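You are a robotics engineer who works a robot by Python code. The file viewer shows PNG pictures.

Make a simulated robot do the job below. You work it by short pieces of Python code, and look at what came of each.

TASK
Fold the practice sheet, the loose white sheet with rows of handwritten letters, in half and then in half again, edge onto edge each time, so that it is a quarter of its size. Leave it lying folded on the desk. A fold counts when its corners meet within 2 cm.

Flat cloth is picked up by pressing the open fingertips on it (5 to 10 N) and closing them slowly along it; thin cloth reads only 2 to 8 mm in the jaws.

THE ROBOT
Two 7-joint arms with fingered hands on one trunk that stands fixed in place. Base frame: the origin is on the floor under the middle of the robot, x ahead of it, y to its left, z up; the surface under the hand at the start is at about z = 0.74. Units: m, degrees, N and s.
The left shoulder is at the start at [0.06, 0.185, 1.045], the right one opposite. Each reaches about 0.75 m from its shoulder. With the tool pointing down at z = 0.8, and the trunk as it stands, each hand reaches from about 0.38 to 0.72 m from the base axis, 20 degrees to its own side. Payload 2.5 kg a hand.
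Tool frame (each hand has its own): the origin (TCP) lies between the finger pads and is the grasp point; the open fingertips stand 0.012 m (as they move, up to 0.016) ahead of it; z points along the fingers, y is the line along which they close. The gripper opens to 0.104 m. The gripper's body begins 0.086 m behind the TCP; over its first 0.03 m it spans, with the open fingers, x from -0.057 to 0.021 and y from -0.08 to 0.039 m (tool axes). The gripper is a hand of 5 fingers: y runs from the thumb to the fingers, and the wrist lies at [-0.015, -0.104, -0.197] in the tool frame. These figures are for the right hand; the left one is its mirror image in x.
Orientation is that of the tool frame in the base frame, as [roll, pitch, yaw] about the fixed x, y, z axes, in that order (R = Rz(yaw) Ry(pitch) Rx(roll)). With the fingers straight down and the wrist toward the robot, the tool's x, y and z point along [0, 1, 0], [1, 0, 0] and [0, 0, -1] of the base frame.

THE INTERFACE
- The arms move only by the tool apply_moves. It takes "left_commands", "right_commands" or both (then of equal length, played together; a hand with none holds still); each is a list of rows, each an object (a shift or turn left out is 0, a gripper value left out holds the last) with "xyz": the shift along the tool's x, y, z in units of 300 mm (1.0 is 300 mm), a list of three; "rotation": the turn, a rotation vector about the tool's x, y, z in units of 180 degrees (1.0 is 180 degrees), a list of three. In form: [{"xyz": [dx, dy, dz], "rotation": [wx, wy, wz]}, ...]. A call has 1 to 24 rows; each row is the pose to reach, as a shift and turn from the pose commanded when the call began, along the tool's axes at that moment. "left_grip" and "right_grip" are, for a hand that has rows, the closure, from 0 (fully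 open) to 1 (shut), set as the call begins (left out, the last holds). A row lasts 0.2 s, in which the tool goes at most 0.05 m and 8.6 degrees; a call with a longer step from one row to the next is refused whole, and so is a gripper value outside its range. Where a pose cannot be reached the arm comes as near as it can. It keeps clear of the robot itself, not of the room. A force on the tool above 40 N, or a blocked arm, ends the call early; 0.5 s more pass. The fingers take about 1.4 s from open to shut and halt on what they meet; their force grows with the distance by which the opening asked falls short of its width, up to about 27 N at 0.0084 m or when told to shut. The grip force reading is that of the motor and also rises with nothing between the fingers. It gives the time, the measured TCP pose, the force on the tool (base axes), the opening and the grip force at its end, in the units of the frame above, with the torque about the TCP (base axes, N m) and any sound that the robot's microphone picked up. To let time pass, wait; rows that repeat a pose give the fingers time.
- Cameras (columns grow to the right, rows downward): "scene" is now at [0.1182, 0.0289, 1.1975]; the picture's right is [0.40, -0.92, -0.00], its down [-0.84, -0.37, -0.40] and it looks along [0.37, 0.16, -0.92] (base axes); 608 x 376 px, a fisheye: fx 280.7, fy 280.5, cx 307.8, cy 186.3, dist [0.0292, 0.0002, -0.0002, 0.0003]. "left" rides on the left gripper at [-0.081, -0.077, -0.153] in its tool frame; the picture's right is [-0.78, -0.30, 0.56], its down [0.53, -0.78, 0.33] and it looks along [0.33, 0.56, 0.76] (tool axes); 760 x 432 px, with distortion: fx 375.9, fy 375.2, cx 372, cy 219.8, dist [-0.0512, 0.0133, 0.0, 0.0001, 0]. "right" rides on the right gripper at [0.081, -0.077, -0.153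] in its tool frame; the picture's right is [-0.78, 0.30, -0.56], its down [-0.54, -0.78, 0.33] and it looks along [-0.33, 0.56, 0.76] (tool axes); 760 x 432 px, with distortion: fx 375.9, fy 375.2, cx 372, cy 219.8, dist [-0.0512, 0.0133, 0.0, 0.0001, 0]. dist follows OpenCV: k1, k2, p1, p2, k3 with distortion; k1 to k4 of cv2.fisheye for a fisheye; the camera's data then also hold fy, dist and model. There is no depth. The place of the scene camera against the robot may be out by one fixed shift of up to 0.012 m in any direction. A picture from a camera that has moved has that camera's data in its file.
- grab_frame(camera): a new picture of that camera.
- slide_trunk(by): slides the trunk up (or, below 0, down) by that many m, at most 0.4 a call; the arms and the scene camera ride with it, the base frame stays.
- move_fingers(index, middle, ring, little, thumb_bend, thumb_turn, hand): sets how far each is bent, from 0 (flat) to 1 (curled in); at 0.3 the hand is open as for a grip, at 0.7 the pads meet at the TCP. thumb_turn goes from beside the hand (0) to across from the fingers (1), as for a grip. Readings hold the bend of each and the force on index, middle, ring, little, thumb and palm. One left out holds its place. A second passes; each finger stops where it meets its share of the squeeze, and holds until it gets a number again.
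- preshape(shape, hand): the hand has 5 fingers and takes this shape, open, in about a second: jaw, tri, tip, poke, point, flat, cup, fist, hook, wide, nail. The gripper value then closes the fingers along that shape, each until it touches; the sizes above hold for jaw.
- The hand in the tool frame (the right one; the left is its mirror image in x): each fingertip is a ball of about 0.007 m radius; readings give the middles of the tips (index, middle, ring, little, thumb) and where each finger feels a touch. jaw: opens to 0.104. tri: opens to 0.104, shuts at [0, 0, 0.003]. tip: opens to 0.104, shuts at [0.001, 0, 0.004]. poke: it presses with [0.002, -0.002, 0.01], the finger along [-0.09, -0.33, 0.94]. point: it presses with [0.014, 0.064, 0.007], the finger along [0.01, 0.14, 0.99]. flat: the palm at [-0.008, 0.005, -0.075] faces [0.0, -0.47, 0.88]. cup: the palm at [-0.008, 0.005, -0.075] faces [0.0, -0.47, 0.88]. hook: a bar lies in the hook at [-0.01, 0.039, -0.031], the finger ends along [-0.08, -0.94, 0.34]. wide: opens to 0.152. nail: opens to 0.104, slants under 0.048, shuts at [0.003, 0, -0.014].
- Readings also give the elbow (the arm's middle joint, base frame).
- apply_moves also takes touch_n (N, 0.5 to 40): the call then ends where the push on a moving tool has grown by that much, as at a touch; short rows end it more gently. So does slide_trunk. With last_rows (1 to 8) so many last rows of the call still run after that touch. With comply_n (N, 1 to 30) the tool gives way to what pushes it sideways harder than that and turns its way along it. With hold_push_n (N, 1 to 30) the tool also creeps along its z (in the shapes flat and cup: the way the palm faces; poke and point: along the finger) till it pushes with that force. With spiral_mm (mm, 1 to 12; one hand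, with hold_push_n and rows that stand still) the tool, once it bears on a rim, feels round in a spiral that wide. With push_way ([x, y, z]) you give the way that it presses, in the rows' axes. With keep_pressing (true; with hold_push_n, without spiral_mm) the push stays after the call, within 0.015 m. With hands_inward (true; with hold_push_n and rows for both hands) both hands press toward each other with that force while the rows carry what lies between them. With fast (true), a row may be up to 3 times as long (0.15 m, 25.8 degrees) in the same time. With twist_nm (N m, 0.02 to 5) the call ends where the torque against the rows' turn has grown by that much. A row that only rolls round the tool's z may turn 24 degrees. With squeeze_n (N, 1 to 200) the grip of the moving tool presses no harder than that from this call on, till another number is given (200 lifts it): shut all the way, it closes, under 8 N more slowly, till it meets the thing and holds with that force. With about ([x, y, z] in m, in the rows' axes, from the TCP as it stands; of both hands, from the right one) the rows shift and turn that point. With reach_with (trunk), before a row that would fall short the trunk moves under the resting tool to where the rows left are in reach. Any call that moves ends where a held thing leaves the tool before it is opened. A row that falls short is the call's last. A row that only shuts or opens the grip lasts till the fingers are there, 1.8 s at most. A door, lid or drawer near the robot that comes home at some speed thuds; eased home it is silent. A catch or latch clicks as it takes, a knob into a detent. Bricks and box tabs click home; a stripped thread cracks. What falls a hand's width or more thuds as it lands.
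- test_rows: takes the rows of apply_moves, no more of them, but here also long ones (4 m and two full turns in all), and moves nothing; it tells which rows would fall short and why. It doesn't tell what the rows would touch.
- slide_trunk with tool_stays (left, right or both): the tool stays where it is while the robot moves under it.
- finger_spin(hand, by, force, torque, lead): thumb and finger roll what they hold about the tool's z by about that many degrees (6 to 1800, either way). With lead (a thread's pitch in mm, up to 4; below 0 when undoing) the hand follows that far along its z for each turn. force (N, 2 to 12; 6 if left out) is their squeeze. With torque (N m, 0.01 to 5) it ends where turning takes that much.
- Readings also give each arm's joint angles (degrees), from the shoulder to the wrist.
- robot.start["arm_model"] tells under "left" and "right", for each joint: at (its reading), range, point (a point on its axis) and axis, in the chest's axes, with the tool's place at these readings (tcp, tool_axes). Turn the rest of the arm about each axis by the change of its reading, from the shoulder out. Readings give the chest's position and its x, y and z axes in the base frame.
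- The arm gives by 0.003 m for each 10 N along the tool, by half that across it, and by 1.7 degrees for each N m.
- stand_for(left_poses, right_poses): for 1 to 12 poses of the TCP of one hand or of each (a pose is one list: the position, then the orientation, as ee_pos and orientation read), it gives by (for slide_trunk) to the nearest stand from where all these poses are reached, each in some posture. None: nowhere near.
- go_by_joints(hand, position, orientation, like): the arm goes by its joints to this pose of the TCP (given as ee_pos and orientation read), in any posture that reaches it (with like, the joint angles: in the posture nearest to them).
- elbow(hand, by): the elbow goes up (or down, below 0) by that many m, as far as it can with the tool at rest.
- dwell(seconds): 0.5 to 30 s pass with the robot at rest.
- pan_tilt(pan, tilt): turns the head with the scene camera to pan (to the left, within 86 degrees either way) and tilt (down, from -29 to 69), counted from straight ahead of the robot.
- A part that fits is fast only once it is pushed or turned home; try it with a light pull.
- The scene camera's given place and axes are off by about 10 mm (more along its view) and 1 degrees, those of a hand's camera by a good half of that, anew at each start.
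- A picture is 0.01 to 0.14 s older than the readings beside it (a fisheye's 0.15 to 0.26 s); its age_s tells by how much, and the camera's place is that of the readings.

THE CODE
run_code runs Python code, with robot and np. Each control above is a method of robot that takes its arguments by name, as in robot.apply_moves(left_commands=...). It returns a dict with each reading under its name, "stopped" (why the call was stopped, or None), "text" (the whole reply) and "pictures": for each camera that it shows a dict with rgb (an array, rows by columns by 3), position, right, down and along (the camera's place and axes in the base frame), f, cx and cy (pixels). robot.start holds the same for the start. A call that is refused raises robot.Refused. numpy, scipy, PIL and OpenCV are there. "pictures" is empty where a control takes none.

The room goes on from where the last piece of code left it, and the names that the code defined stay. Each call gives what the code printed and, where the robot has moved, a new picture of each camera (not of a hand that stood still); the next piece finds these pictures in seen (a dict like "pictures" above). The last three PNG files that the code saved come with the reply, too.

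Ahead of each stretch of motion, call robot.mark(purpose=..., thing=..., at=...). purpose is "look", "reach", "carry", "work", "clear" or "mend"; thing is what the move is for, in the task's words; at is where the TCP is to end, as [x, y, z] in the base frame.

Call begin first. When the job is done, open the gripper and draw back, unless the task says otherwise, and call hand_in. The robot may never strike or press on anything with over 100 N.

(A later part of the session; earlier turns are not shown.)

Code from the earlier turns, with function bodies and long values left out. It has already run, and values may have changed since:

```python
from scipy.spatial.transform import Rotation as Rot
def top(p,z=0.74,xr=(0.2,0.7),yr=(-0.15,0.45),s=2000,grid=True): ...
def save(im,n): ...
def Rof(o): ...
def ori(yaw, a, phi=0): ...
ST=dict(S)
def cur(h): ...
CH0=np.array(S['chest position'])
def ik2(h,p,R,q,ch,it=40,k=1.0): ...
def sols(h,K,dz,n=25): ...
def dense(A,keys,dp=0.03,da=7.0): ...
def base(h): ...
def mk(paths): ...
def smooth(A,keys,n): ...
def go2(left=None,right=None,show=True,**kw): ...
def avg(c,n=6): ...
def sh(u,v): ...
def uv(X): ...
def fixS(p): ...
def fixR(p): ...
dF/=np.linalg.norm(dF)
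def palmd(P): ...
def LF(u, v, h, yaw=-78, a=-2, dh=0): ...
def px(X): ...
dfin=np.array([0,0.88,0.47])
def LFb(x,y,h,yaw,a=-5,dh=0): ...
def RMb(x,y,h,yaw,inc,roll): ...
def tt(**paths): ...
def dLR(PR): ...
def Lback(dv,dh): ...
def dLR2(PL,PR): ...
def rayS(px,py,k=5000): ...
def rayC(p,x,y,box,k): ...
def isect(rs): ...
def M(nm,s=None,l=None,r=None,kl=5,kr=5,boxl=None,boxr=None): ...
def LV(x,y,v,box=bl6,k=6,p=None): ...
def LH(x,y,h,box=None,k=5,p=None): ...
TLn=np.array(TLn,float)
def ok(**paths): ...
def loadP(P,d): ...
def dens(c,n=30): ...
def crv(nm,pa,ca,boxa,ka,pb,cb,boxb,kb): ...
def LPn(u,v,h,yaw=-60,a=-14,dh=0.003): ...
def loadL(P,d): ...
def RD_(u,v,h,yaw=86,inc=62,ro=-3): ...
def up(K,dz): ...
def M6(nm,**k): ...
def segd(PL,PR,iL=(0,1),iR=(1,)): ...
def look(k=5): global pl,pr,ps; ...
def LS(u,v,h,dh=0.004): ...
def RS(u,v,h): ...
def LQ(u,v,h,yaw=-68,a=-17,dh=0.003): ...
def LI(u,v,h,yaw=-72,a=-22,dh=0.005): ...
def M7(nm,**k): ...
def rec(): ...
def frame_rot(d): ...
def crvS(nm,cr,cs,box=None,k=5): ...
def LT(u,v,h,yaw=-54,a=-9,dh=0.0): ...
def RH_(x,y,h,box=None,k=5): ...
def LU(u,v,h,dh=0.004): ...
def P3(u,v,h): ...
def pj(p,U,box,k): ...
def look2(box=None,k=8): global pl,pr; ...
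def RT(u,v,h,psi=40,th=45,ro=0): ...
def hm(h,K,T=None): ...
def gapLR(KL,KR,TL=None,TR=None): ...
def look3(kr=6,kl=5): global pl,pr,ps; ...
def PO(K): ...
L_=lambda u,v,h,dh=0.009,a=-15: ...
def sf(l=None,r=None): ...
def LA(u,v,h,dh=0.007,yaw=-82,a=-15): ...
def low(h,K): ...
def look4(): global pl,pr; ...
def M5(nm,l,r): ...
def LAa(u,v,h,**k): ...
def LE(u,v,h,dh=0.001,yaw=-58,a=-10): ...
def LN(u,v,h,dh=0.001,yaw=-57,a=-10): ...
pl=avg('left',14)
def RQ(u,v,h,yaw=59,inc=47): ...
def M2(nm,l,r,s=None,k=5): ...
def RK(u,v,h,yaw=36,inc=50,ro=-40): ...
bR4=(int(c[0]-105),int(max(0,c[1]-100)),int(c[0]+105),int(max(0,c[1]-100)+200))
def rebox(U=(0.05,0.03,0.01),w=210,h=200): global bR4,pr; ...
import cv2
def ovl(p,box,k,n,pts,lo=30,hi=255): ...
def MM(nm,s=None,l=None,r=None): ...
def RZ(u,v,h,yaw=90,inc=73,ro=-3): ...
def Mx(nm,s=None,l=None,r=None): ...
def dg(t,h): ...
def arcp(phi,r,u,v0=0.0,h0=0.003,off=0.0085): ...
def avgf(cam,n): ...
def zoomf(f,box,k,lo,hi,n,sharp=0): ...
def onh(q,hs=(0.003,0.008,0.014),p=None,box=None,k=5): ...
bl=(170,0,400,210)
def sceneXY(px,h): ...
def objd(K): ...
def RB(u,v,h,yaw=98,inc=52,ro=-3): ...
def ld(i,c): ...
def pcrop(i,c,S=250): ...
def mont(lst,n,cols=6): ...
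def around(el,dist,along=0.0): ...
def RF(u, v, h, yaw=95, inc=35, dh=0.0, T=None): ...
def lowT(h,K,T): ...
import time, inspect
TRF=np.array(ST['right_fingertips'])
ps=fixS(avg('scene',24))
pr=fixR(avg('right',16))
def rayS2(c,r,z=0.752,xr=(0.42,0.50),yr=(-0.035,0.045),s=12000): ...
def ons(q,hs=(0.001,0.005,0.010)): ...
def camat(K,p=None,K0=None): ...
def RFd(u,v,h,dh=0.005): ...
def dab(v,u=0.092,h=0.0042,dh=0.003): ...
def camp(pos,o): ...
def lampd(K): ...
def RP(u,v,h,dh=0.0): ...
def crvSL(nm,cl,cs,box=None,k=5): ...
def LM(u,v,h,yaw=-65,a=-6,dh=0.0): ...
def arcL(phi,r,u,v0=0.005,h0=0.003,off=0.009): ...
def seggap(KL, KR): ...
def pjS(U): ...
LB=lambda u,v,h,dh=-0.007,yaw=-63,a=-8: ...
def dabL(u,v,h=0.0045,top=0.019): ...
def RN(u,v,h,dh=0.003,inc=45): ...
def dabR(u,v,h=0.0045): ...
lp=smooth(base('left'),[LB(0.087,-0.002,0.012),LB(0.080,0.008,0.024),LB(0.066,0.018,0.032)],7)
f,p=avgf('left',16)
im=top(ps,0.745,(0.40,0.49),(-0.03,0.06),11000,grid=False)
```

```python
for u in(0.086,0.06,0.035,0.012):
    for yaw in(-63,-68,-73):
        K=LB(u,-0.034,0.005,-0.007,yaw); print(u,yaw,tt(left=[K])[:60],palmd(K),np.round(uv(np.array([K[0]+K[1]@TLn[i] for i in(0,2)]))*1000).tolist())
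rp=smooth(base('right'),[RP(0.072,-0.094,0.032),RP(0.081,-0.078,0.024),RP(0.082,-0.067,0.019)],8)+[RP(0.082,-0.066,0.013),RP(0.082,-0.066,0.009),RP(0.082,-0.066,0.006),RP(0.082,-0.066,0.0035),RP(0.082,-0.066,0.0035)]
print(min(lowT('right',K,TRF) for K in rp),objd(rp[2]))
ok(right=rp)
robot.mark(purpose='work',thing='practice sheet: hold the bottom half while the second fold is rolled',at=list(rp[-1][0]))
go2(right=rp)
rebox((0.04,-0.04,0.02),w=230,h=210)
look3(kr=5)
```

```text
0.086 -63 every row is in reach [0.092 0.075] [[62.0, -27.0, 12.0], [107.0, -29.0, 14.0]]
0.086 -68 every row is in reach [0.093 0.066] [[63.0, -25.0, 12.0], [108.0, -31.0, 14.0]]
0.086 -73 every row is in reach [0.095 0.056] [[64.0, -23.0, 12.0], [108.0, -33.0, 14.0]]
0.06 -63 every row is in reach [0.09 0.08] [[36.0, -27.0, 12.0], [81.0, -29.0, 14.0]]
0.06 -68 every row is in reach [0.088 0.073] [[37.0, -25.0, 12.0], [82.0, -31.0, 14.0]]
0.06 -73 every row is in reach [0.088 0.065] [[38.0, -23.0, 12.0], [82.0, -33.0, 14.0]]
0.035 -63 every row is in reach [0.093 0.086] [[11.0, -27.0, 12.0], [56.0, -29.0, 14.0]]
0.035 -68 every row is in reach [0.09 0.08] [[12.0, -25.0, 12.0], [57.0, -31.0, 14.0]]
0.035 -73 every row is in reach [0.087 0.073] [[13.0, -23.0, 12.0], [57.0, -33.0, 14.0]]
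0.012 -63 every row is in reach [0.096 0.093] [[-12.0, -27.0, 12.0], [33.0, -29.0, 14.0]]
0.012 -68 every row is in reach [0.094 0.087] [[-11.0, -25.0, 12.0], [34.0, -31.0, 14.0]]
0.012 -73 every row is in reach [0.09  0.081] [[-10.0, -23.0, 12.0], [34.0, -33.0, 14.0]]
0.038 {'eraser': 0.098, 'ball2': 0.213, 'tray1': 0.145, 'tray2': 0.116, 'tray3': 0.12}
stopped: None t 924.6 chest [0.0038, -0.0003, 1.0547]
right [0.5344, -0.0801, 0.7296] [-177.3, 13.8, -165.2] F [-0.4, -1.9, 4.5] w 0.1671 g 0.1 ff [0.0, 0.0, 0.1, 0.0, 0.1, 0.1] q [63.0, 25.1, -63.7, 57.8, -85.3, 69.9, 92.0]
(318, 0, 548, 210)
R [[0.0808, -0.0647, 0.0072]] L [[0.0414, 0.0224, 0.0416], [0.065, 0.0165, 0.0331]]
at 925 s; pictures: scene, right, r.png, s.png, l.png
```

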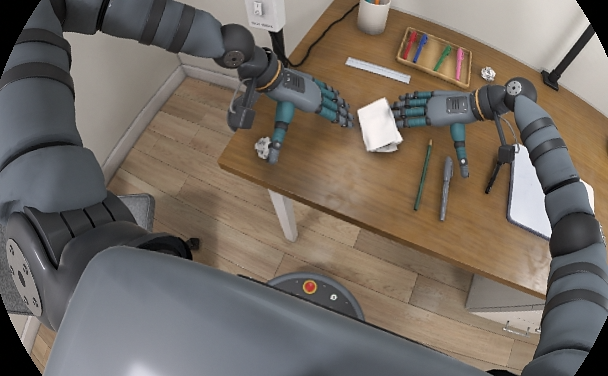

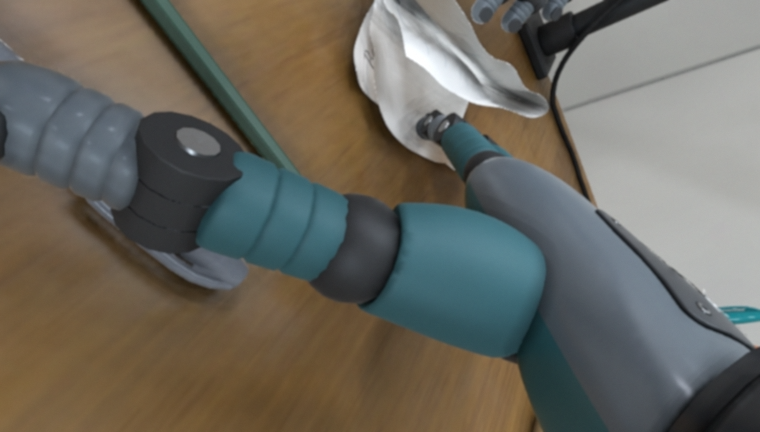

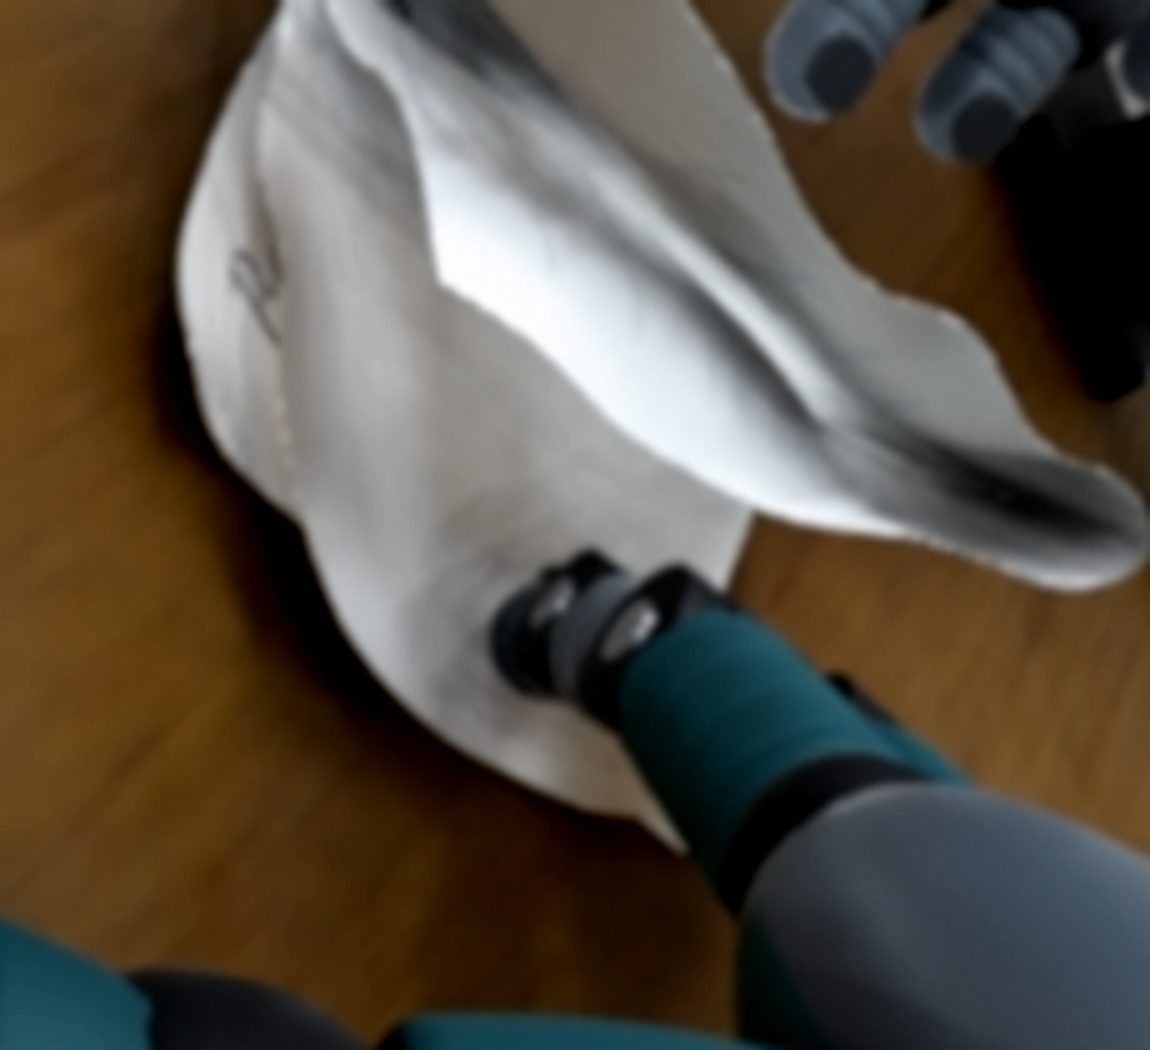

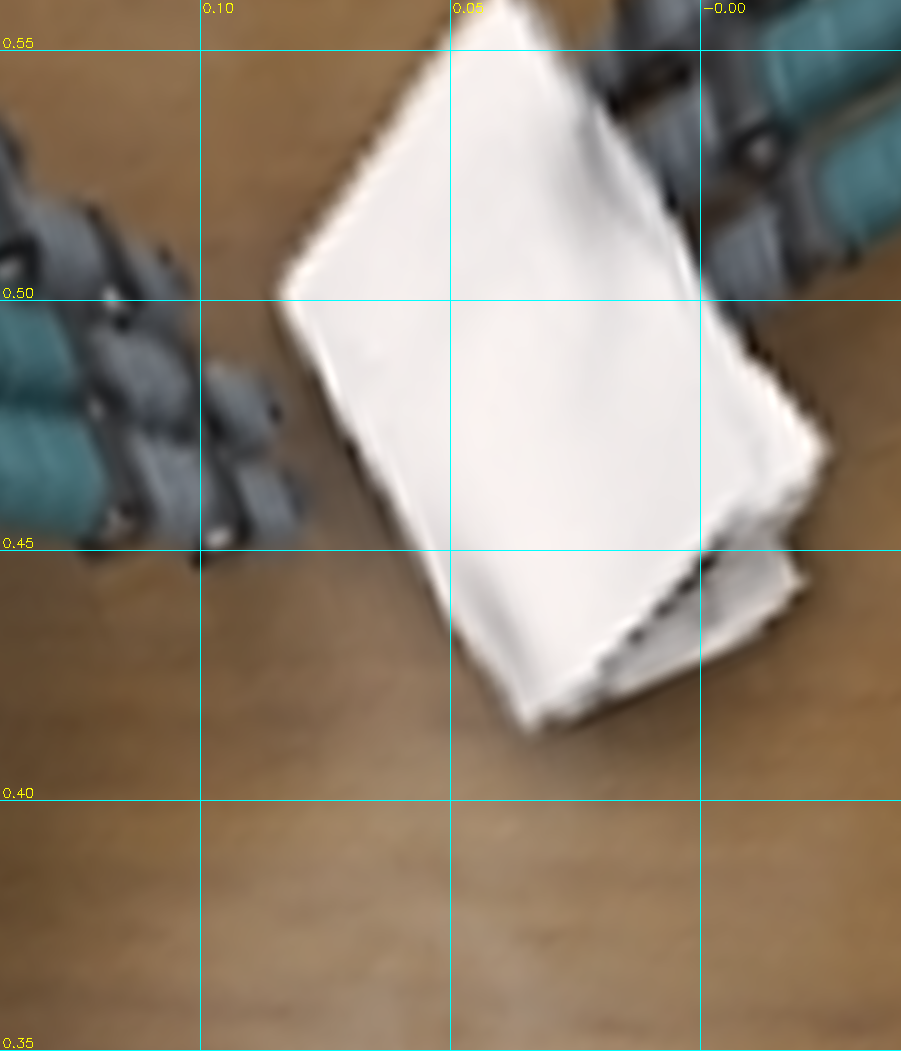

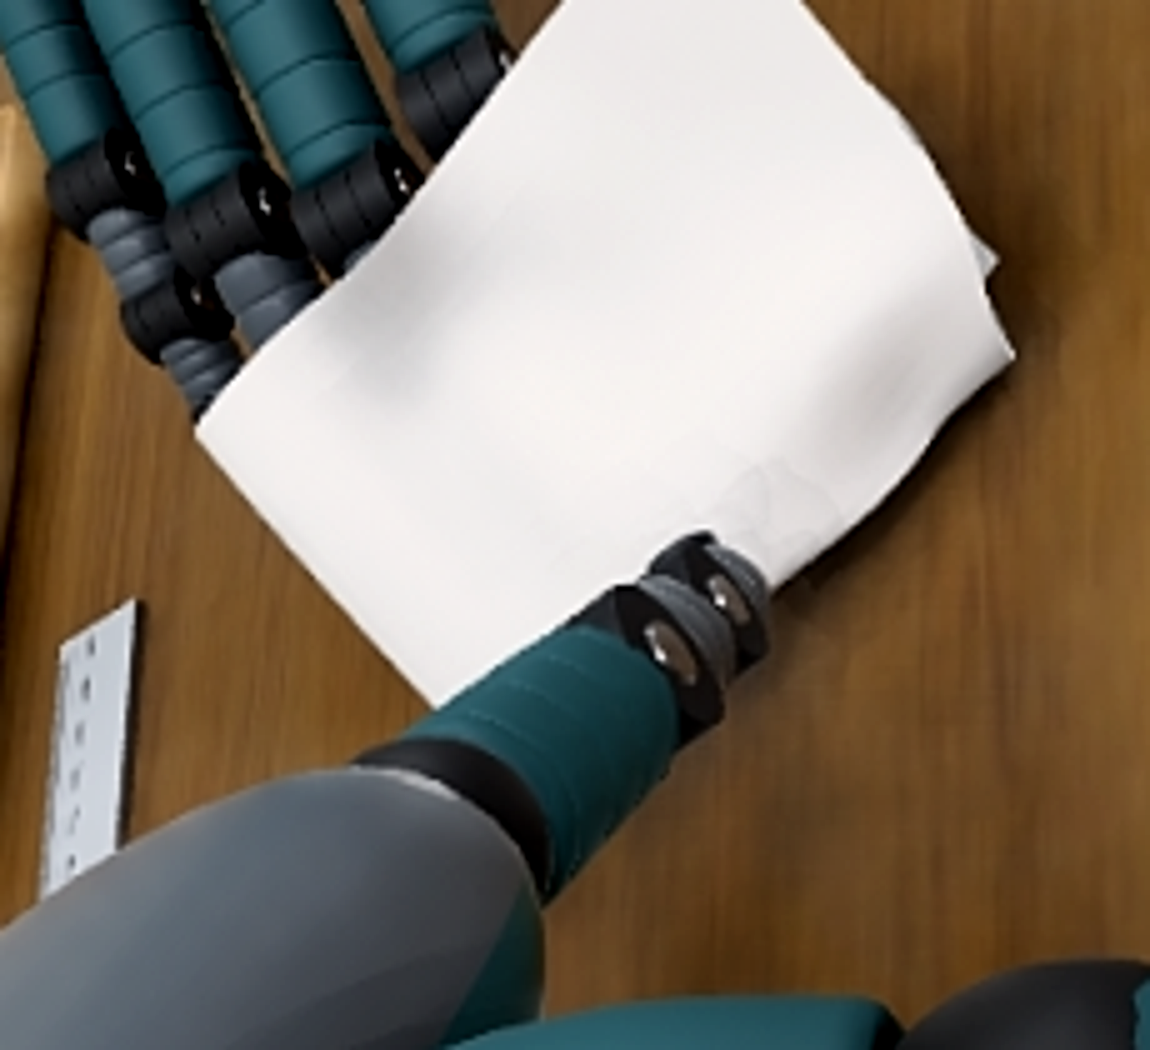

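```python
print(dF,dfin)
dFL=np.array([-dF[0],dF[1],dF[2]])
def RfingL(yaw,inc,roll):
    a=90-inc-np.degrees(np.arctan2(dF[1],dF[2]))
    return ori(yaw,a)@Rot.from_rotvec(np.radians(roll)*dFL).as_matrix()
def LS(u,v,h,yaw=-70,inc=70,roll=0):
    R=RfingL(yaw,inc,roll); return (np.r_[sh(u,v),0.74+h]-R@TLn[1],R)
Kq=cur('left'); d=Kq[1]@dFL; print('now inc',np.degrees(np.arcsin(-d[2])),'yaw',np.degrees(np.arctan2(d[1],d[0])))
KRa=cur('right')
for yaw in(-50,-63,-75,-90):
    for inc in(60,70,78):
        K=LS(0.086,-0.033,0.006,yaw,inc,0); K2=LS(0.012,-0.036,0.006,yaw,inc,0)
        print(yaw,inc,tt(left=[K])[:62],'|',tt(left=[K2])[:62],gapLR(K,KRa,TLn,TRF)[0],np.round(uv(np.array([K[0]+K[1]@TLn[i] for i in(0,2)]))*1000).tolist())
```

```text
[0.     0.7828 0.6222] [0.   0.88 0.47]
now inc 45.44781760835006 yaw -56.768095497859825
-50 60 left hand would fall short: row 1 (row 1: joint 1, 2 at its en | left hand would fall short: row 1 (row 1: joint 1, 2 at its en 0.0147 [[63.0, -34.0, 17.0], [107.0, -25.0, 14.0]]
-50 70 left hand would fall short: row 1 (row 1: joint 1, 2 at its en | left hand would fall short: row 1 (row 1: joint 1, 2 at its en 0.0147 [[63.0, -36.0, 17.0], [107.0, -27.0, 14.0]]
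-50 78 left hand would fall short: row 1 (row 1: joint 1, 2 at its en | left hand would fall short: row 1 (row 1: joint 1, 2 at its en 0.0147 [[63.0, -37.0, 17.0], [108.0, -28.0, 15.0]]
-63 60 left hand would fall short: row 1 (row 1: joint 1, 2 at its en | every row is in reach 0.0147 [[63.0, -28.0, 17.0], [108.0, -30.0, 14.0]]
-63 70 left hand would fall short: row 1 (row 1: joint 1, 2 at its en | left hand would fall short: row 1 (row 1: joint 1, 2 at its en 0.0147 [[63.0, -30.0, 17.0], [108.0, -32.0, 14.0]]
-63 78 left hand would fall short: row 1 (row 1: joint 1, 2 at its en | left hand would fall short: row 1 (row 1: joint 1, 2 at its en 0.0147 [[63.0, -32.0, 17.0], [108.0, -33.0, 15.0]]
-75 60 left hand would fall short: row 1 (row 1: joint 1, 2 at its en | left hand would fall short: row 1 (row 1: joint 1, 2 at its en 0.0147 [[64.0, -24.0, 17.0], [108.0, -35.0, 14.0]]
-75 70 left hand would fall short: row 1 (row 1: joint 1, 2 at its en | left hand would fall short: row 1 (row 1: joint 1, 2 at its en 0.0147 [[64.0, -26.0, 17.0], [108.0, -36.0, 14.0]]
-75 78 left hand would fall short: row 1 (row 1: joint 1, 2 at its en | left hand would fall short: row 1 (row 1: joint 1, 2 at its en 0.0147 [[64.0, -27.0, 17.0], [108.0, -37.0, 15.0]]
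-90 60 left hand would fall short: row 1 (row 1: joint 1, 2 at its en | left hand would fall short: row 1 (row 1: joint 1, 2 at its en 0.0147 [[68.0, -19.0, 17.0], [107.0, -41.0, 14.0]]
-90 70 left hand would fall short: row 1 (row 1: joint 1, 2 at its en | left hand would fall short: row 1 (row 1: joint 1, 2 at its en 0.0147 [[67.0, -20.0, 17.0], [106.0, -42.0, 14.0]]
-90 78 left hand would fall short: row 1 (row 1: joint 1, 2 at its en | left hand would fall short: row 1 (row 1: joint 1, 2 at its en 0.0147 [[66.0, -22.0, 17.0], [106.0, -43.0, 15.0]]
at 925 s; pictures: scene
```

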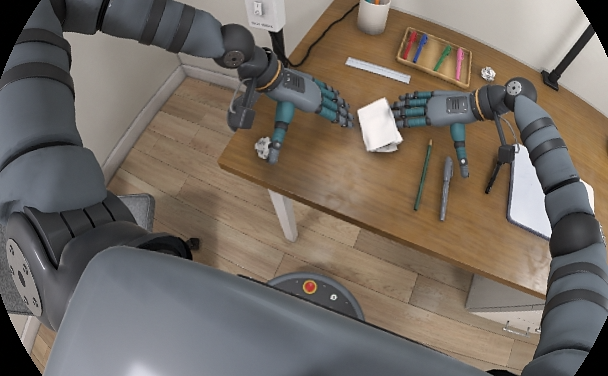

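```python
TJ=np.array([[-0.006,0.059,0.003],[0.011,0.059,0.004],[0.028,0.06,0.0],[0.043,0.057,-0.019],TLn[4]])
def LJ(u,v,h,yaw=-60.6,a=10,roll=0,T=None):
    T=TJ if T is None else T
    f=np.array([np.cos(np.radians(yaw)),np.sin(np.radians(yaw)),0])
    R=Rot.from_rotvec(np.radians(roll)*f).as_matrix()@ori(yaw,a); return (np.r_[sh(u,v),0.74+h]-R@T[1],R)
for yaw in(-60.6,-66,-72):
    for a in(0,10,20,30):
        K=LJ(0.07,-0.033,0.006,yaw,a); K2=LJ(0.025,-0.036,0.006,yaw,a)
        print(yaw,a,tt(left=[K])[:100],'|',tt(left=[K2])[:62],np.round(uv(np.array([K[0]+K[1]@TJ[i] for i in(0,2,4)]))*1000).tolist())
print(robot.test_rows(**mk({'left':[LJ(0.07,-0.033,0.006,-60.6,10)]}))['text'][:900])
print(robot.start['arm_model']['left'])
```

```text
-60.6 0 left hand would fall short: row 1 (row 1: joint 1, 2 at its end (1 is at the shoulder); short by 0.0 | left hand would fall short: row 1 (row 1: joint 1, 2 at its en [[53.0, -33.0, 7.0], [87.0, -34.0, 10.0], [-48.0, 72.0, 96.0]]
-60.6 10 left hand would fall short: row 1 (row 1: joint 1 at its end (1 is at the shoulder); short by 0.04 m | left hand would fall short: row 1 (row 1: joint 1, 2 at its en [[53.0, -33.0, 7.0], [87.0, -33.0, 10.0], [-48.0, 86.0, 76.0]]
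-60.6 20 left hand would fall short: row 1 (row 1: joint 1 at its end (1 is at the shoulder); short by 0.06 m | left hand would fall short: row 1 (row 1: joint 1, 2 at its en [[53.0, -33.0, 7.0], [87.0, -33.0, 10.0], [-48.0, 97.0, 54.0]]
-60.6 30 left hand would fall short: row 1 (row 1: joint 1 at its end (1 is at the shoulder); short by 0.076  | left hand would fall short: row 1 (row 1: joint 1 at its end ( [[53.0, -32.0, 7.0], [87.0, -32.0, 10.0], [-48.0, 103.0, 31.0]]
-66 0 left hand would fall short: row 1 (row 1: joint 1, 2 at its end (1 is at the shoulder); short by 0.0 | left hand would fall short: row 1 (row 1: joint 1, 2 at its en [[53.0, -31.0, 7.0], [87.0, -36.0, 10.0], [-38.0, 83.0, 96.0]]
-66 10 left hand would fall short: row 1 (row 1: joint 1 at its end (1 is at the shoulder); short by 0.04 m | left hand would fall short: row 1 (row 1: joint 1 at its end ( [[53.0, -31.0, 7.0], [87.0, -35.0, 10.0], [-36.0, 97.0, 76.0]]
-66 20 left hand would fall short: row 1 (row 1: joint 1 at its end (1 is at the shoulder); short by 0.059  | left hand would fall short: row 1 (row 1: joint 1 at its end ( [[53.0, -31.0, 7.0], [87.0, -34.0, 10.0], [-35.0, 107.0, 54.0]]
-66 30 left hand would fall short: row 1 (row 1: joint 1 at its end (1 is at the shoulder); short by 0.076  | left hand would fall short: row 1 (row 1: joint 1 at its end ( [[53.0, -31.0, 7.0], [87.0, -33.0, 10.0], [-35.0, 113.0, 31.0]]
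-72 0 left hand would fall short: row 1 (row 1: joint 1, 2, 5 at its end (1 is at the shoulder); short by  | left hand would fall short: row 1 (row 1: joint 1, 2 at its en [[53.0, -30.0, 7.0], [86.0, -37.0, 10.0], [-25.0, 93.0, 96.0]]
-72 10 left hand would fall short: row 1 (row 1: joint 1, 5 at its end (1 is at the shoulder); short by 0.0 | left hand would fall short: row 1 (row 1: joint 1 at its end ( [[53.0, -29.0, 7.0], [87.0, -37.0, 10.0], [-22.0, 107.0, 76.0]]
-72 20 left hand would fall short: row 1 (row 1: joint 1, 5 at its end (1 is at the shoulder); short by 0.0 | left hand would fall short: row 1 (row 1: joint 1, 5 at its en [[53.0, -29.0, 7.0], [87.0, -36.0, 10.0], [-20.0, 117.0, 54.0]]
-72 30 left hand would fall short: row 1 (row 1: joint 1 at its end (1 is at the shoulder); short by 0.076  | left hand would fall short: row 1 (row 1: joint 1 at its end ( [[53.0, -29.0, 7.0], [87.0, -35.0, 10.0], [-19.0, 124.0, 31.0]]
left hand would fall short: row 1 (row 1: joint 1 at its end (1 is at the shoulder); short by 0.04 m and 7.0 degrees; another posture of the arm reaches the last pose; with reach_with the robot looks for a place from which the rows are in reach)
left fingertips at the last pose, as now bent (base frame): [[0.484, 0.006, 0.786], [0.508, 0.01, 0.777], [0.523, 0.028, 0.782], [0.531, 0.06, 0.79], [0.327, 0.095, 0.815]]
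{'at': [49.71, 71.66, -12.27, 133.69, 77.47, -102.94, 46.24], 'range': [[-66.0, 170.0], [-23.0, 147.0], [-147.0, 147.0], [2.0, 144.0], [-164.0, 164.0], [-115.0, 115.0], [-172.0, 172.0]], 'point': [[0.0565, 0.1241, 0.0002], [0.0565, 0.1843, 0.0003], [0.076, 0.2612, -0.0161], [0.1371, 0.4393, -0.0419], [0.1841, 0.3946, 0.0115], [0.2536, 0.2724, 0.1131], [0.2869, 0.2725, 0.0694]], 'axis': [[0.0, -1.0, -0.0007], [0.6441, -0.0005, 0.7649], [-0.2407, -0.9493, 0.2021], [0.5725, -0.307, -0.7602], [-0.4004, 0.7044, -0.586], [-0.5743, -0.6913, -0.4386], [-0.6063, -0.0009, 0.7953]], 'slides': [False, False, False, False, False, False, False], 'tcp': [0.3591, 0.2577, -0.0836], 'tool_axes': [[-0.0002, 1.0, 0.001], [1.0, 0.0002, 0.0056], [0.0056, 0.001, -1.0]]}
at 925 s; pictures: scene
```

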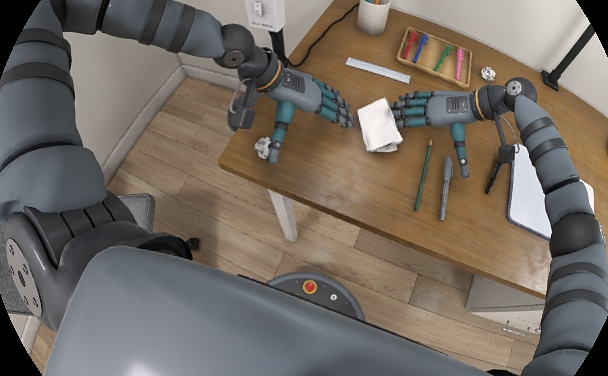

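```python
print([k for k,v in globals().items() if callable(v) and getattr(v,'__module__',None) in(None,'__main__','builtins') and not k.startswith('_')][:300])
print([k for k in ST if 'elbow' in k or 'chest' in k]); print({k:ST[k] for k in ST if 'elbow' in k or 'chest' in k})
```

```text
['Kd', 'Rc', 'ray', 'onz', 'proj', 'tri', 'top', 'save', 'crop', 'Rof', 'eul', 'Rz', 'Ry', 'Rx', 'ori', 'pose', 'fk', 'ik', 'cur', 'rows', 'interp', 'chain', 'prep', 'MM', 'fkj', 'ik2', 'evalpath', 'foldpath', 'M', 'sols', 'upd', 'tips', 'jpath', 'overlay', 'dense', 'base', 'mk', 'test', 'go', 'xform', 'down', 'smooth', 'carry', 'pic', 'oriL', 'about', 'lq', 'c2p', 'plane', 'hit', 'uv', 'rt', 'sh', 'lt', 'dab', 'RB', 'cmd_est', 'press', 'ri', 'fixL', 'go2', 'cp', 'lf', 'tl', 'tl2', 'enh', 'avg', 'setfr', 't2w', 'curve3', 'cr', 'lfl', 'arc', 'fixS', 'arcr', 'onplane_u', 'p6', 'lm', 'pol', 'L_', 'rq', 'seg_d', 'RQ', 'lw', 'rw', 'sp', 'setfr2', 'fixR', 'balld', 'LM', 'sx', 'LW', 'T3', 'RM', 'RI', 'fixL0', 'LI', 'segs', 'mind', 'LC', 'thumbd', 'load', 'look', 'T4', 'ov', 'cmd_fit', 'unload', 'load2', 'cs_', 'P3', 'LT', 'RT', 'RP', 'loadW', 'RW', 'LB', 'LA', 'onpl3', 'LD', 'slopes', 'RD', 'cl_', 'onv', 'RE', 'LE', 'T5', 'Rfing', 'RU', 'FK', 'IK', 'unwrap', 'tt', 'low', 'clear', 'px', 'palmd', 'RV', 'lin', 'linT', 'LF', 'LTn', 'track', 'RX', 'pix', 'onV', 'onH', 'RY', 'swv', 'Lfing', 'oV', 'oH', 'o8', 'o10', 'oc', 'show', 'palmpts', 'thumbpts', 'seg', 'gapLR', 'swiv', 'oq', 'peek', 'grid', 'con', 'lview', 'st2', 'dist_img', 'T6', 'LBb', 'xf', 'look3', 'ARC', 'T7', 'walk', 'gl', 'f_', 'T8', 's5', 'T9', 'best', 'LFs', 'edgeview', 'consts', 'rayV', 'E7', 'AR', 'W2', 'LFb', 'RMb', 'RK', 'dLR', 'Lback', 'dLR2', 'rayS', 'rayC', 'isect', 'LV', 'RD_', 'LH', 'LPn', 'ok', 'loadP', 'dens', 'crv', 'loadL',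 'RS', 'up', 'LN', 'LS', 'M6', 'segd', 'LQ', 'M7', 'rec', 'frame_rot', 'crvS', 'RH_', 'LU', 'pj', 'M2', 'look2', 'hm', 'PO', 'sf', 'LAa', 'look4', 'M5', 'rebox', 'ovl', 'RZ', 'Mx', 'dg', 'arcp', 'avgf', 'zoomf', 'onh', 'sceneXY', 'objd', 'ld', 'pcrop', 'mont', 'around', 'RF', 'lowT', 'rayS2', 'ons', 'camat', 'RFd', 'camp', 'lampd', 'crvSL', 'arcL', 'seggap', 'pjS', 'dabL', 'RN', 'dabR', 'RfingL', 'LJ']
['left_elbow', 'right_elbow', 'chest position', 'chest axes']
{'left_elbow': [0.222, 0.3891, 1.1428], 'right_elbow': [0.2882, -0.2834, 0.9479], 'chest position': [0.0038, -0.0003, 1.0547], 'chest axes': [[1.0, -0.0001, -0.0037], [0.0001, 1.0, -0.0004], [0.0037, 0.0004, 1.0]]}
at 925 s; pictures: none, as the robot has not moved
```

```python
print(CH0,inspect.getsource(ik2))
dz0=ST['chest position'][2]-CH0[2]
for nm,K in [('steep far',LS(0.086,-0.033,0.006,-63,72,0)),('steep near',LS(0.012,-0.036,0.006,-63,72,0)),('jaw far',LJ(0.07,-0.033,0.006,-60.6,10)),('jaw near',LJ(0.025,-0.036,0.006,-60.6,10))]:
    for dz in(0,0.08,-0.06):
        S=sols('left',K,dz0+dz,n=24)
        print(nm,dz,[(np.round(q).astype(int).tolist(),round(float(mg)),np.round(e,2).tolist()) for q,mg,e in S[:3]])
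print(robot.stand_for(left_poses=[PO(LS(0.086,-0.033,0.006,-63,72,0))])['text'][:300])
```

```text
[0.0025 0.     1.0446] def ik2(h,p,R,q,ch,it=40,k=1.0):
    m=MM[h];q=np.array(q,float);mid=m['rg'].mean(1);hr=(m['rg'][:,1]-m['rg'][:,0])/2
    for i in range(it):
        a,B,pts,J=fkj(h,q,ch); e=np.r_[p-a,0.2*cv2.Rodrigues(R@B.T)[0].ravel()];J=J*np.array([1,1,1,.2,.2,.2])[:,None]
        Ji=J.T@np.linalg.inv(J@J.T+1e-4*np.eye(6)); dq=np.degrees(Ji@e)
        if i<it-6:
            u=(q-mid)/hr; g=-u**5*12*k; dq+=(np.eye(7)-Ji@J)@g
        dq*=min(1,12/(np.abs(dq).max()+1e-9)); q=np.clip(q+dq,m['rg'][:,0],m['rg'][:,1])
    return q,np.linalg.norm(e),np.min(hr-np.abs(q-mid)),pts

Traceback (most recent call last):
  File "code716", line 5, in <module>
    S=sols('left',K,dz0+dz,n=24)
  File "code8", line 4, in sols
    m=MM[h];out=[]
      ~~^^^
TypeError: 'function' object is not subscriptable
at 925 s; pictures: none, as the robot has not moved
```

```python
def armtab(h):
    am=robot.start['arm_model'][h]; ax=np.array(am['axis'],float); ax/=np.linalg.norm(ax,axis=1)[:,None]
    Ks=[np.array([[0,-a[2],a[1]],[a[2],0,-a[0]],[-a[1],a[0],0]]) for a in ax]
    return dict(at=np.array(am['at'],float),P=np.array(am['point'],float),ax=ax,K=Ks,K2=[k@k for k in Ks],tcp=np.array(am['tcp'],float),T=np.array(am['tool_axes'],float).T,rg=np.array(am['range'],float))
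ARM={h:armtab(h) for h in('left','right')}
def fk3(h,q,ch):
    m=ARM[h];R=np.eye(3);t=np.array(ch,float);pts=np.zeros((7,3));axs=np.zeros((7,3));d=np.radians(q-m['at'])
    for i in range(7):
        pts[i]=R@m['P'][i]+t;axs[i]=R@m['ax'][i]
        R=R@(np.eye(3)+np.sin(d[i])*m['K'][i]+(1-np.cos(d[i]))*m['K2'][i]);t=pts[i]-R@m['P'][i]
    p=R@m['tcp']+t
    return p,R@m['T'],pts,np.r_[np.cross(axs,p-pts).T,axs.T]
def ik3(h,p,R,q,ch,it=60,k=1.0):
    m=ARM[h];q=np.array(q,float);mid=m['rg'].mean(1);hr=(m['rg'][:,1]-m['rg'][:,0])/2
    for i in range(it):
        a,B,pts,J=fk3(h,q,ch); e=np.r_[p-a,0.2*cv2.Rodrigues(R@B.T)[0].ravel()];J=J*np.array([1,1,1,.2,.2,.2])[:,None]
        Ji=J.T@np.linalg.inv(J@J.T+1e-4*np.eye(6)); dq=np.degrees(Ji@e)
        if i<it-6:
            u=(q-mid)/hr; g=-u**5*12*k; dq+=(np.eye(7)-Ji@J)@g
        dq*=min(1,12/(np.abs(dq).max()+1e-9)); q=np.clip(q+dq,m['rg'][:,0],m['rg'][:,1])
    return q,np.linalg.norm(e),np.min(hr-np.abs(q-mid)),pts
rng3=np.random.default_rng(1)
def sols3(h,K,dz=0,n=24):
    m=ARM[h];out=[];ch=np.array(ST['chest position'])+[0,0,dz]
    for i in range(n):
        q0=m['rg'].mean(1)+(rng3.random(7)-.5)*(m['rg'][:,1]-m['rg'][:,0])*0.8
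        q,e,mg,pts=ik3(h,K[0],K[1],q0,ch,it=70)
        if e<0.002 and not any(np.abs(q-o[0]).max()<25 for o in out): out.append((q,mg,pts[3]))
    return sorted(out,key=lambda o:-o[1])
print(fk3('left',np.array(ST['left_joint angles']),ST['chest position'])[0],cur('left')[0])
for nm,K in [('now',cur('left')),('steep far',LS(0.086,-0.033,0.006,-63,72,0)),('steep near',LS(0.012,-0.036,0.006,-63,72,0)),('jaw far',LJ(0.07,-0.033,0.006,-60.6,10)),('jaw near',LJ(0.025,-0.036,0.006,-60.6,10))]:
    for dz in(0,0.08,-0.06):
        S=sols3('left',K,dz)
        print(nm,dz,[(np.round(q).astype(int).tolist(),round(float(mg)),np.round(e,2).tolist()) for q,mg,e in S[:3]])
```

```text
[0.4001 0.178  0.77  ] [0.4019 0.1789 0.7671]
now 0 [([64, 66, -76, 115, 79, -55, -17], 29, [0.18, 0.42, 1.0]), ([29, 52, -31, 115, 68, -77, -24], 29, [0.16, 0.39, 0.91]), ([24, 46, -22, 115, -116, 84, 153], 19, [0.16, 0.37, 0.89])]
now 0.08 [([49, 61, -74, 107, 70, -47, -20], 37, [0.18, 0.41, 1.04]), ([25, 52, -41, 107, 63, -62, -28], 37, [0.15, 0.39, 0.98]), ([11, 33, -14, 107, -129, 81, 138], 34, [0.13, 0.33, 0.91])]
now -0.06 [([65, 66, -65, 118, 84, -66, -16], 26, [0.18, 0.42, 0.95]), ([45, 59, -40, 118, 78, -78, -18], 26, [0.18, 0.41, 0.9]), ([-47, 126, 30, 118, 109, -31, -21], 19, [0.19, 0.4, 1.1])]
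steep far 0 [([80, 32, -85, 84, 83, -86, -12], 29, [0.3, 0.31, 1.02]), ([83, 32, -88, 84, -95, 84, 169], 3, [0.3, 0.31, 1.03])]
steep far 0.08 [([67, 29, -81, 78, 72, -81, -15], 34, [0.29, 0.3, 1.04]), ([52, 23, -54, 78, -127, 95, 157], 15, [0.27, 0.28, 0.99]), ([76, 30, -95, 78, -99, 73, 167], 5, [0.3, 0.3, 1.07])]
steep far -0.06 [([89, 33, -85, 85, 90, -91, -11], 24, [0.3, 0.31, 0.99]), ([94, 33, -93, 85, -86, 86, 169], 3, [0.3, 0.31, 1.01])]
steep near 0 [([83, 33, -90, 101, 83, -84, 5], 31, [0.3, 0.31, 1.03])]
steep near 0.08 [([71, 31, -91, 96, 72, -78, 3], 37, [0.29, 0.31, 1.06])]
steep near -0.06 [([96, 33, -94, 102, 94, -85, 6], 30, [0.3, 0.32, 1.02]), ([129, 18, -139, 102, -53, 52, 172], 0, [0.27, 0.26, 1.15])]
jaw far 0 [([64, 54, -86, 101, 89, -31, -23], 43, [0.22, 0.39, 0.98]), ([25, 35, -27, 101, 67, -66, -33], 43, [0.17, 0.33, 0.86]), ([20, 23, -13, 101, -121, 78, 141], 31, [0.16, 0.28, 0.83])]
jaw far 0.08 [([42, 46, -69, 89, 86, -33, -37], 55, [0.2, 0.37, 0.99]), ([26, 38, -43, 89, 74, -47, -41], 55, [0.17, 0.34, 0.95]), ([17, 25, -21, 89, -118, 63, 131], 41, [0.15, 0.29, 0.9])]
jaw far -0.06 [([69, 57, -81, 107, 90, -40, -18], 37, [0.21, 0.4, 0.94]), ([33, 39, -28, 107, 71, -71, -24], 37, [0.19, 0.35, 0.82]), ([28, 29, -17, 107, -115, 81, 152], 20, [0.19, 0.31, 0.79])]
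jaw near 0 [([47, 54, -68, 112, 70, -40, -10], 32, [0.19, 0.39, 0.94]), ([18, 33, -25, 112, 60, -68, -26], 32, [0.15, 0.32, 0.84]), ([14, 25, -17, 112, -124, 76, 149], 23, [0.14, 0.29, 0.82])]
jaw near 0.08 [([42, 49, -74, 100, 70, -28, -19], 44, [0.19, 0.37, 1.0]), ([24, 42, -48, 100, 66, -43, -29], 44, [0.16, 0.35, 0.95]), ([9, 23, -19, 100, 55, -64, -43], 44, [0.12, 0.28, 0.89])]
jaw near -0.06 [([29, 40, -30, 117, 66, -70, -15], 27, [0.18, 0.35, 0.82]), ([21, 24, -15, 117, -122, 86, 156], 16, [0.17, 0.29, 0.77]), ([-59, 140, 31, 117, -9, -1, 107], 7, [0.25, 0.35, 1.09])]
at 925 s; pictures: none, as the robot has not moved
```

```python
ch=np.array(ST['chest position']); q=np.array(ST['left_joint angles'],float); p0_,R0_,pts,J=fk3('left',q,ch)
m=ARM['left']; mid=m['rg'].mean(1);hr=(m['rg'][:,1]-m['rg'][:,0])/2
nprev=None
for i in range(200):
    a,B,pts,J=fk3('left',q,ch); n=np.linalg.svd(J)[2][-1]
    if nprev is None:
        if fk3('left',q+n,ch)[2][3][2]>pts[3][2]: n=-n
    elif n@nprev<0: n=-n
    nprev=n; q=q+1.5*n
    for j in range(2):
        a,B,pts,J=fk3('left',q,ch); e=np.r_[p0_-a,cv2.Rodrigues(R0_@B.T)[0].ravel()]; q=q+np.degrees(np.linalg.pinv(J)@e)
    if i%10==0: print(np.round(q).astype(int).tolist(),round(float(np.min(hr-np.abs(q-mid)))),np.round(pts[3],3).tolist())
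```

```text
[-56, 130, 27, 116, 97, -19, -14] 10 [0.219, 0.385, 1.142]
[-61, 124, 36, 116, 92, -26, -13] 5 [0.21, 0.401, 1.119]
[-69, 120, 46, 116, 88, -32, -12] -3 [0.202, 0.411, 1.096]
[-77, 117, 57, 116, 86, -38, -13] -11 [0.195, 0.418, 1.076]
[-86, 115, 67, 116, 84, -42, -14] -20 [0.19, 0.422, 1.058]
[-95, 114, 78, 116, 82, -46, -14] -29 [0.185, 0.424, 1.041]
[-104, 113, 89, 116, 80, -50, -15] -38 [0.181, 0.424, 1.025]
[-113, 113, 100, 116, 79, -54, -16] -47 [0.177, 0.424, 1.009]
[-122, 115, 111, 116, 77, -58, -17] -56 [0.173, 0.422, 0.993]
[-131, 116, 122, 116, 75, -62, -18] -65 [0.169, 0.418, 0.974]
[-140, 119, 133, 116, 73, -67, -20] -74 [0.165, 0.412, 0.954]
[-147, 124, 143, 116, 70, -73, -22] -81 [0.161, 0.402, 0.93]
[-153, 130, 153, 116, 67, -80, -25] -87 [0.158, 0.386, 0.904]
[-157, 137, 161, 116, 62, -87, -28] -91 [0.155, 0.365, 0.877]
[-160, 145, 169, 116, 57, -94, -33] -94 [0.155, 0.337, 0.853]
[-162, 153, 175, 116, 52, -102, -38] -96 [0.156, 0.306, 0.833]
[-162, 161, 181, 116, 45, -108, -44] -96 [0.159, 0.271, 0.819]
[-161, 169, 186, 116, 38, -114, -51] -95 [0.164, 0.236, 0.811]
[-160, 177, 191, 116, 30, -118, -58] -94 [0.171, 0.203, 0.808]
[-158, 184, 196, 116, 21, -122, -66] -92 [0.178, 0.171, 0.811]
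at 925 s; pictures: none, as the robot has not moved
```

```python
def simj(K0,K1,like,n=12,show=True):
    ch=np.array(ST['chest position']); q0,e,_,_=ik3('left',K0[0],K0[1],np.array(ST['left_joint angles'],float),ch,it=20,k=0)
    q1,e1,mg,_=ik3('left',K1[0],K1[1],np.array(like,float),ch,it=30,k=0)
    print(np.round(q0).tolist(),np.round(q1).tolist(),round(e,4),round(e1,4),round(mg))
    for s in np.linspace(0,1,n+1):
        p,R,pts,_=fk3('left',q0+(q1-q0)*s,ch); K=(p,R); A,r=hm('left',K,TLn)
        if show: print(np.round(p+R@TLn[1],3).tolist(),'low',round(float((A[:,2]-r).min()-0.74),3),'lamp',lampd(K),'R',gapLR(K,cur('right'),TLn,TRF)[0],'elb',np.round(pts[3],2).tolist(),'wr',np.round(pts[5],2).tolist(),'cam',np.round(p+R@np.array([-0.081,-0.077,-0.153]),2).tolist())
    return q1
K0=LB(0.05,0.03,0.08); K1=LS(0.06,0.02,0.085,-63,68,0)
q1=simj(K0,K1,[80,45,-85,100,83,-80,-5])
print(tt(left=dense(cur('left'),[K0])))
sc_=avg('scene',4); save(cv2.resize(sc_['rgb'],None,fx=2,fy=2,interpolation=cv2.INTER_CUBIC),'s2.png')
```

```text
[-44.0, 125.0, 25.0, 123.0, 102.0, -27.0, -15.0] [88.0, 48.0, -81.0, 104.0, 91.0, -90.0, -7.0] 0.0 0.0 25
[0.44, 0.093, 0.82] low 0.071 lamp 0.136 R 0.1059 elb [0.19, 0.4, 1.16] wr [0.34, 0.25, 1.03] cam [0.27, 0.19, 0.97]
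[0.461, 0.159, 0.831] low 0.082 lamp 0.089 R 0.1498 elb [0.15, 0.42, 1.16] wr [0.33, 0.29, 1.04] cam [0.27, 0.22, 0.98]
[0.468, 0.212, 0.838] low 0.089 lamp 0.056 R 0.1934 elb [0.12, 0.43, 1.15] wr [0.33, 0.32, 1.05] cam [0.28, 0.25, 0.99]
[0.467, 0.247, 0.838] low 0.089 lamp 0.056 R 0.2214 elb [0.09, 0.44, 1.12] wr [0.32, 0.35, 1.05] cam [0.28, 0.26, 0.99]
[0.463, 0.263, 0.832] low 0.083 lamp 0.06 R 0.2329 elb [0.08, 0.45, 1.1] wr [0.31, 0.36, 1.04] cam [0.28, 0.28, 0.99]
[0.461, 0.26, 0.822] low 0.073 lamp 0.063 R 0.2277 elb [0.08, 0.45, 1.07] wr [0.32, 0.37, 1.03] cam [0.28, 0.28, 0.98]
[0.46, 0.241, 0.812] low 0.063 lamp 0.063 R 0.2089 elb [0.09, 0.45, 1.04] wr [0.32, 0.36, 1.02] cam [0.29, 0.27, 0.98]
[0.46, 0.21, 0.806] low 0.057 lamp 0.057 R 0.1818 elb [0.11, 0.45, 1.02] wr [0.34, 0.35, 1.01] cam [0.29, 0.25, 0.98]
[0.46, 0.174, 0.804] low 0.055 lamp 0.065 R 0.1508 elb [0.13, 0.44, 1.0] wr [0.36, 0.32, 1.01] cam [0.31, 0.23, 0.98]
[0.458, 0.139, 0.805] low 0.056 lamp 0.084 R 0.1221 elb [0.16, 0.43, 1.0] wr [0.38, 0.29, 1.02] cam [0.32, 0.21, 0.99]
[0.454, 0.11, 0.809] low 0.06 lamp 0.102 R 0.1037 elb [0.2, 0.41, 1.0] wr [0.4, 0.25, 1.04] cam [0.32, 0.18, 1.0]
[0.452, 0.092, 0.816] low 0.067 lamp 0.111 R 0.097 elb [0.23, 0.39, 1.02] wr [0.41, 0.21, 1.06] cam [0.33, 0.15, 1.02]
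[0.453, 0.089, 0.825] low 0.076 lamp 0.125 R 0.1002 elb [0.26, 0.37, 1.05] wr [0.41, 0.17, 1.08] cam [0.33, 0.13, 1.03]
every row is in reach
at 925 s; pictures: scene, s2.png
```

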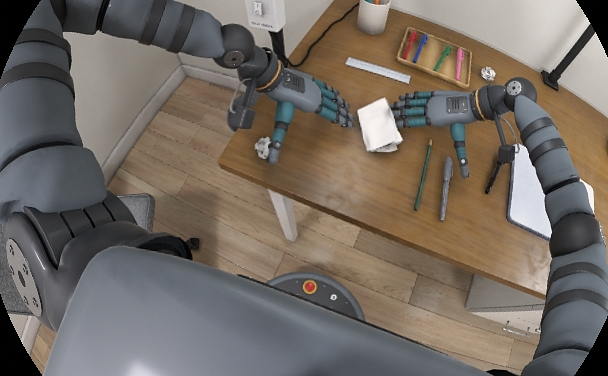

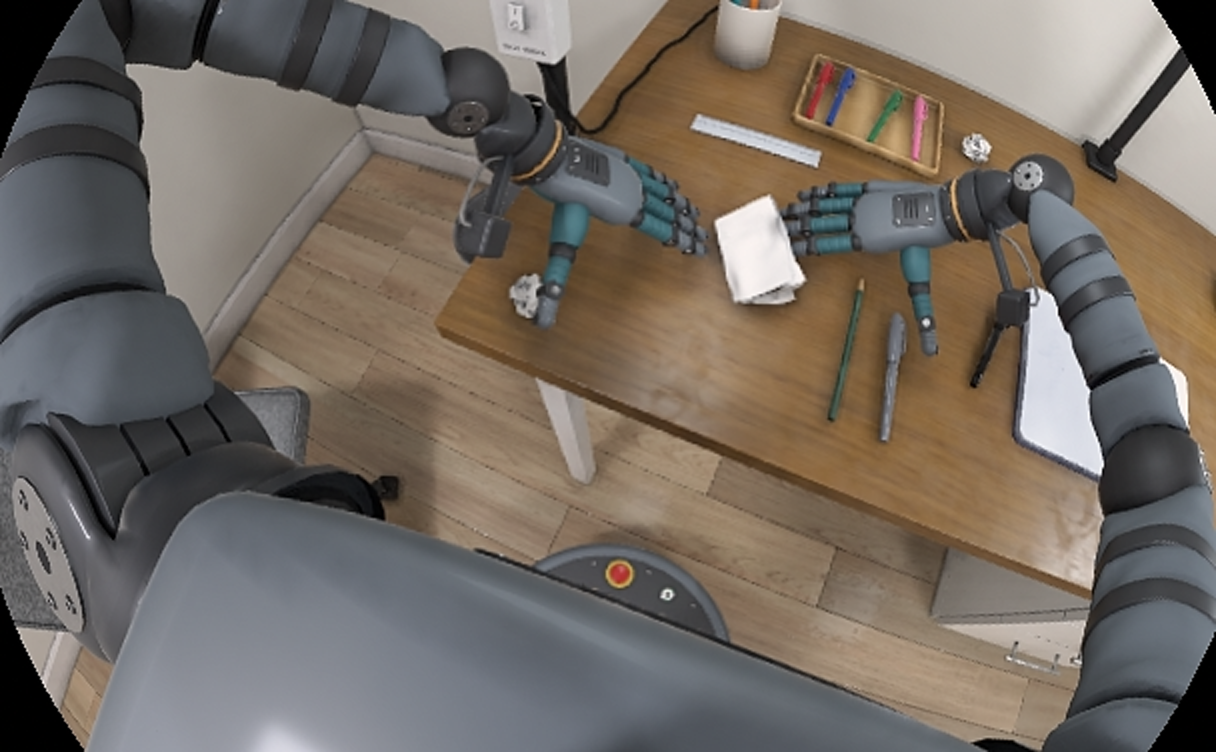

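```python
pr=fixR(avg('right',2)); Kc=cur('right'); c856=camat((np.array([0.5456,-0.0679,0.8219]),Rof([-171.9,23.1,-153.0])),pr,Kc)
scf=fixS(sc_)
def rr(p,x,y): return rayC(p,(x+0.5),(y+0.5),(0,0,0,0),1)
for nm,a,b in [('box low near',(272,31),(640,74)),('box low near2',(248,25),(637,30)),('switch',(257,8),(710,13)),('base',(281,78),(478,105)),('pole',(277,40),(600,92))]:
    X,e=isect([rr(scf,*a),rr(c856,*b)]); print(nm,X.round(3),np.round(e,3))
LAMP=np.array([[x,y,z] for x in np.linspace(0.505,0.57,4) for y in np.linspace(0.247,0.313,4) for z in(0.74,0.755)]+[[0.54+dx,0.28+dy,z] for dx in(-0.035,0.035) for dy in(-0.035,0,0.035) for z in np.linspace(0.85,1.25,17)]+[[0.53,0.28,z] for z in np.linspace(0.755,0.85,6)])
def LSx(x,y,z,yaw,inc,roll=0):
    R=RfingL(yaw,inc,roll); return (np.array([x,y,z])-R@TLn[1],R)
def simq(K0,K1,like):
    ch=np.array(ST['chest position']); q0,e,m0,_=ik3('left',K0[0],K0[1],np.array(ST['left_joint angles'],float),ch,it=25,k=0)
    q1,e1,mg,_=ik3('left',K1[0],K1[1],np.array(like,float),ch,it=30,k=0); L=[];Z=[];T=[];E=[]
    for s in np.linspace(0,1,13):
        p,R,pts,_=fk3('left',q0+(q1-q0)*s,ch); A,r=hm('left',(p,R),TLn); L.append(lampd((p,R))); Z.append((A[:,2]-r).min()-0.74); T.append(p); E.append(pts[3])
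    T=np.array(T); d=np.linalg.norm(T-(T[0]+np.linspace(0,1,13)[:,None]*(T[-1]-T[0])),axis=1).max()
    print(np.round(q0).astype(int).tolist(),round(m0),np.round(q1).astype(int).tolist(),round(mg),round(e+e1,4),'lamp',min(L),'low',round(min(Z),3),'dev',round(d,3),'elb y',np.array(E)[:,1].max().round(3)); return q1
for x0,y0,z0 in [(0.42,0.11,0.83),(0.39,0.12,0.83),(0.39,0.16,0.83)]:
    for x1,y1,z1,like in [(0.43,0.09,0.83,[70,50,-70,110,80,-80,-5]),(0.40,0.10,0.83,[70,50,-70,110,80,-80,-5]),(0.40,0.10,0.83,[50,50,-45,110,80,-80,-5])]:
        simq(LSx(x0,y0,z0,-60,48),LSx(x1,y1,z1,-63,62),like)
```

```text
box low near [0.51  0.266 0.907] [0.017 0.017]
box low near2 [0.483 0.305 0.915] [0.004 0.004]
switch [0.479 0.275 0.964] [0.008 0.008]
base [0.519 0.27  0.755] [0.005 0.005]
pole [0.521 0.266 0.875] [0.015 0.015]
[-39, 119, 25, 123, 111, -38, -21] 21 [76, 55, -67, 114, 88, -90, -6] 25 0.0 lamp 0.049 low 0.071 dev 0.093 elb y 0.454
[-39, 119, 25, 123, 111, -38, -21] 21 [74, 61, -66, 122, 90, -89, -4] 22 0.0 lamp 0.056 low 0.075 dev 0.082 elb y 0.454
[-39, 119, 25, 123, 111, -38, -21] 21 [59, 56, -47, 122, 85, -99, -4] 16 0.0 lamp 0.059 low 0.068 dev 0.084 elb y 0.454
[-29, 112, 17, 129, 106, -41, -19] 15 [76, 55, -67, 114, 88, -90, -6] 25 0.0 lamp 0.066 low 0.072 dev 0.062 elb y 0.454
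[-29, 112, 17, 129, 106, -41, -19] 15 [74, 61, -66, 122, 90, -89, -4] 22 0.0 lamp 0.081 low 0.076 dev 0.052 elb y 0.454
[-29, 112, 17, 129, 106, -41, -19] 15 [59, 56, -47, 122, 85, -99, -4] 16 0.0 lamp 0.083 low 0.07 dev 0.057 elb y 0.454
[-20, 98, 12, 125, 105, -54, -28] 19 [76, 55, -67, 114, 88, -90, -6] 25 0.0 lamp 0.076 low 0.071 dev 0.033 elb y 0.454
[-20, 98, 12, 125, 105, -54, -28] 19 [74, 61, -66, 122, 90, -89, -4] 22 0.0 lamp 0.086 low 0.075 dev 0.026 elb y 0.454
[-20, 98, 12, 125, 105, -54, -28] 19 [59, 56, -47, 122, 85, -99, -4] 16 0.0 lamp 0.087 low 0.069 dev 0.033 elb y 0.454
at 925 s; pictures: none, as the robot has not moved
```

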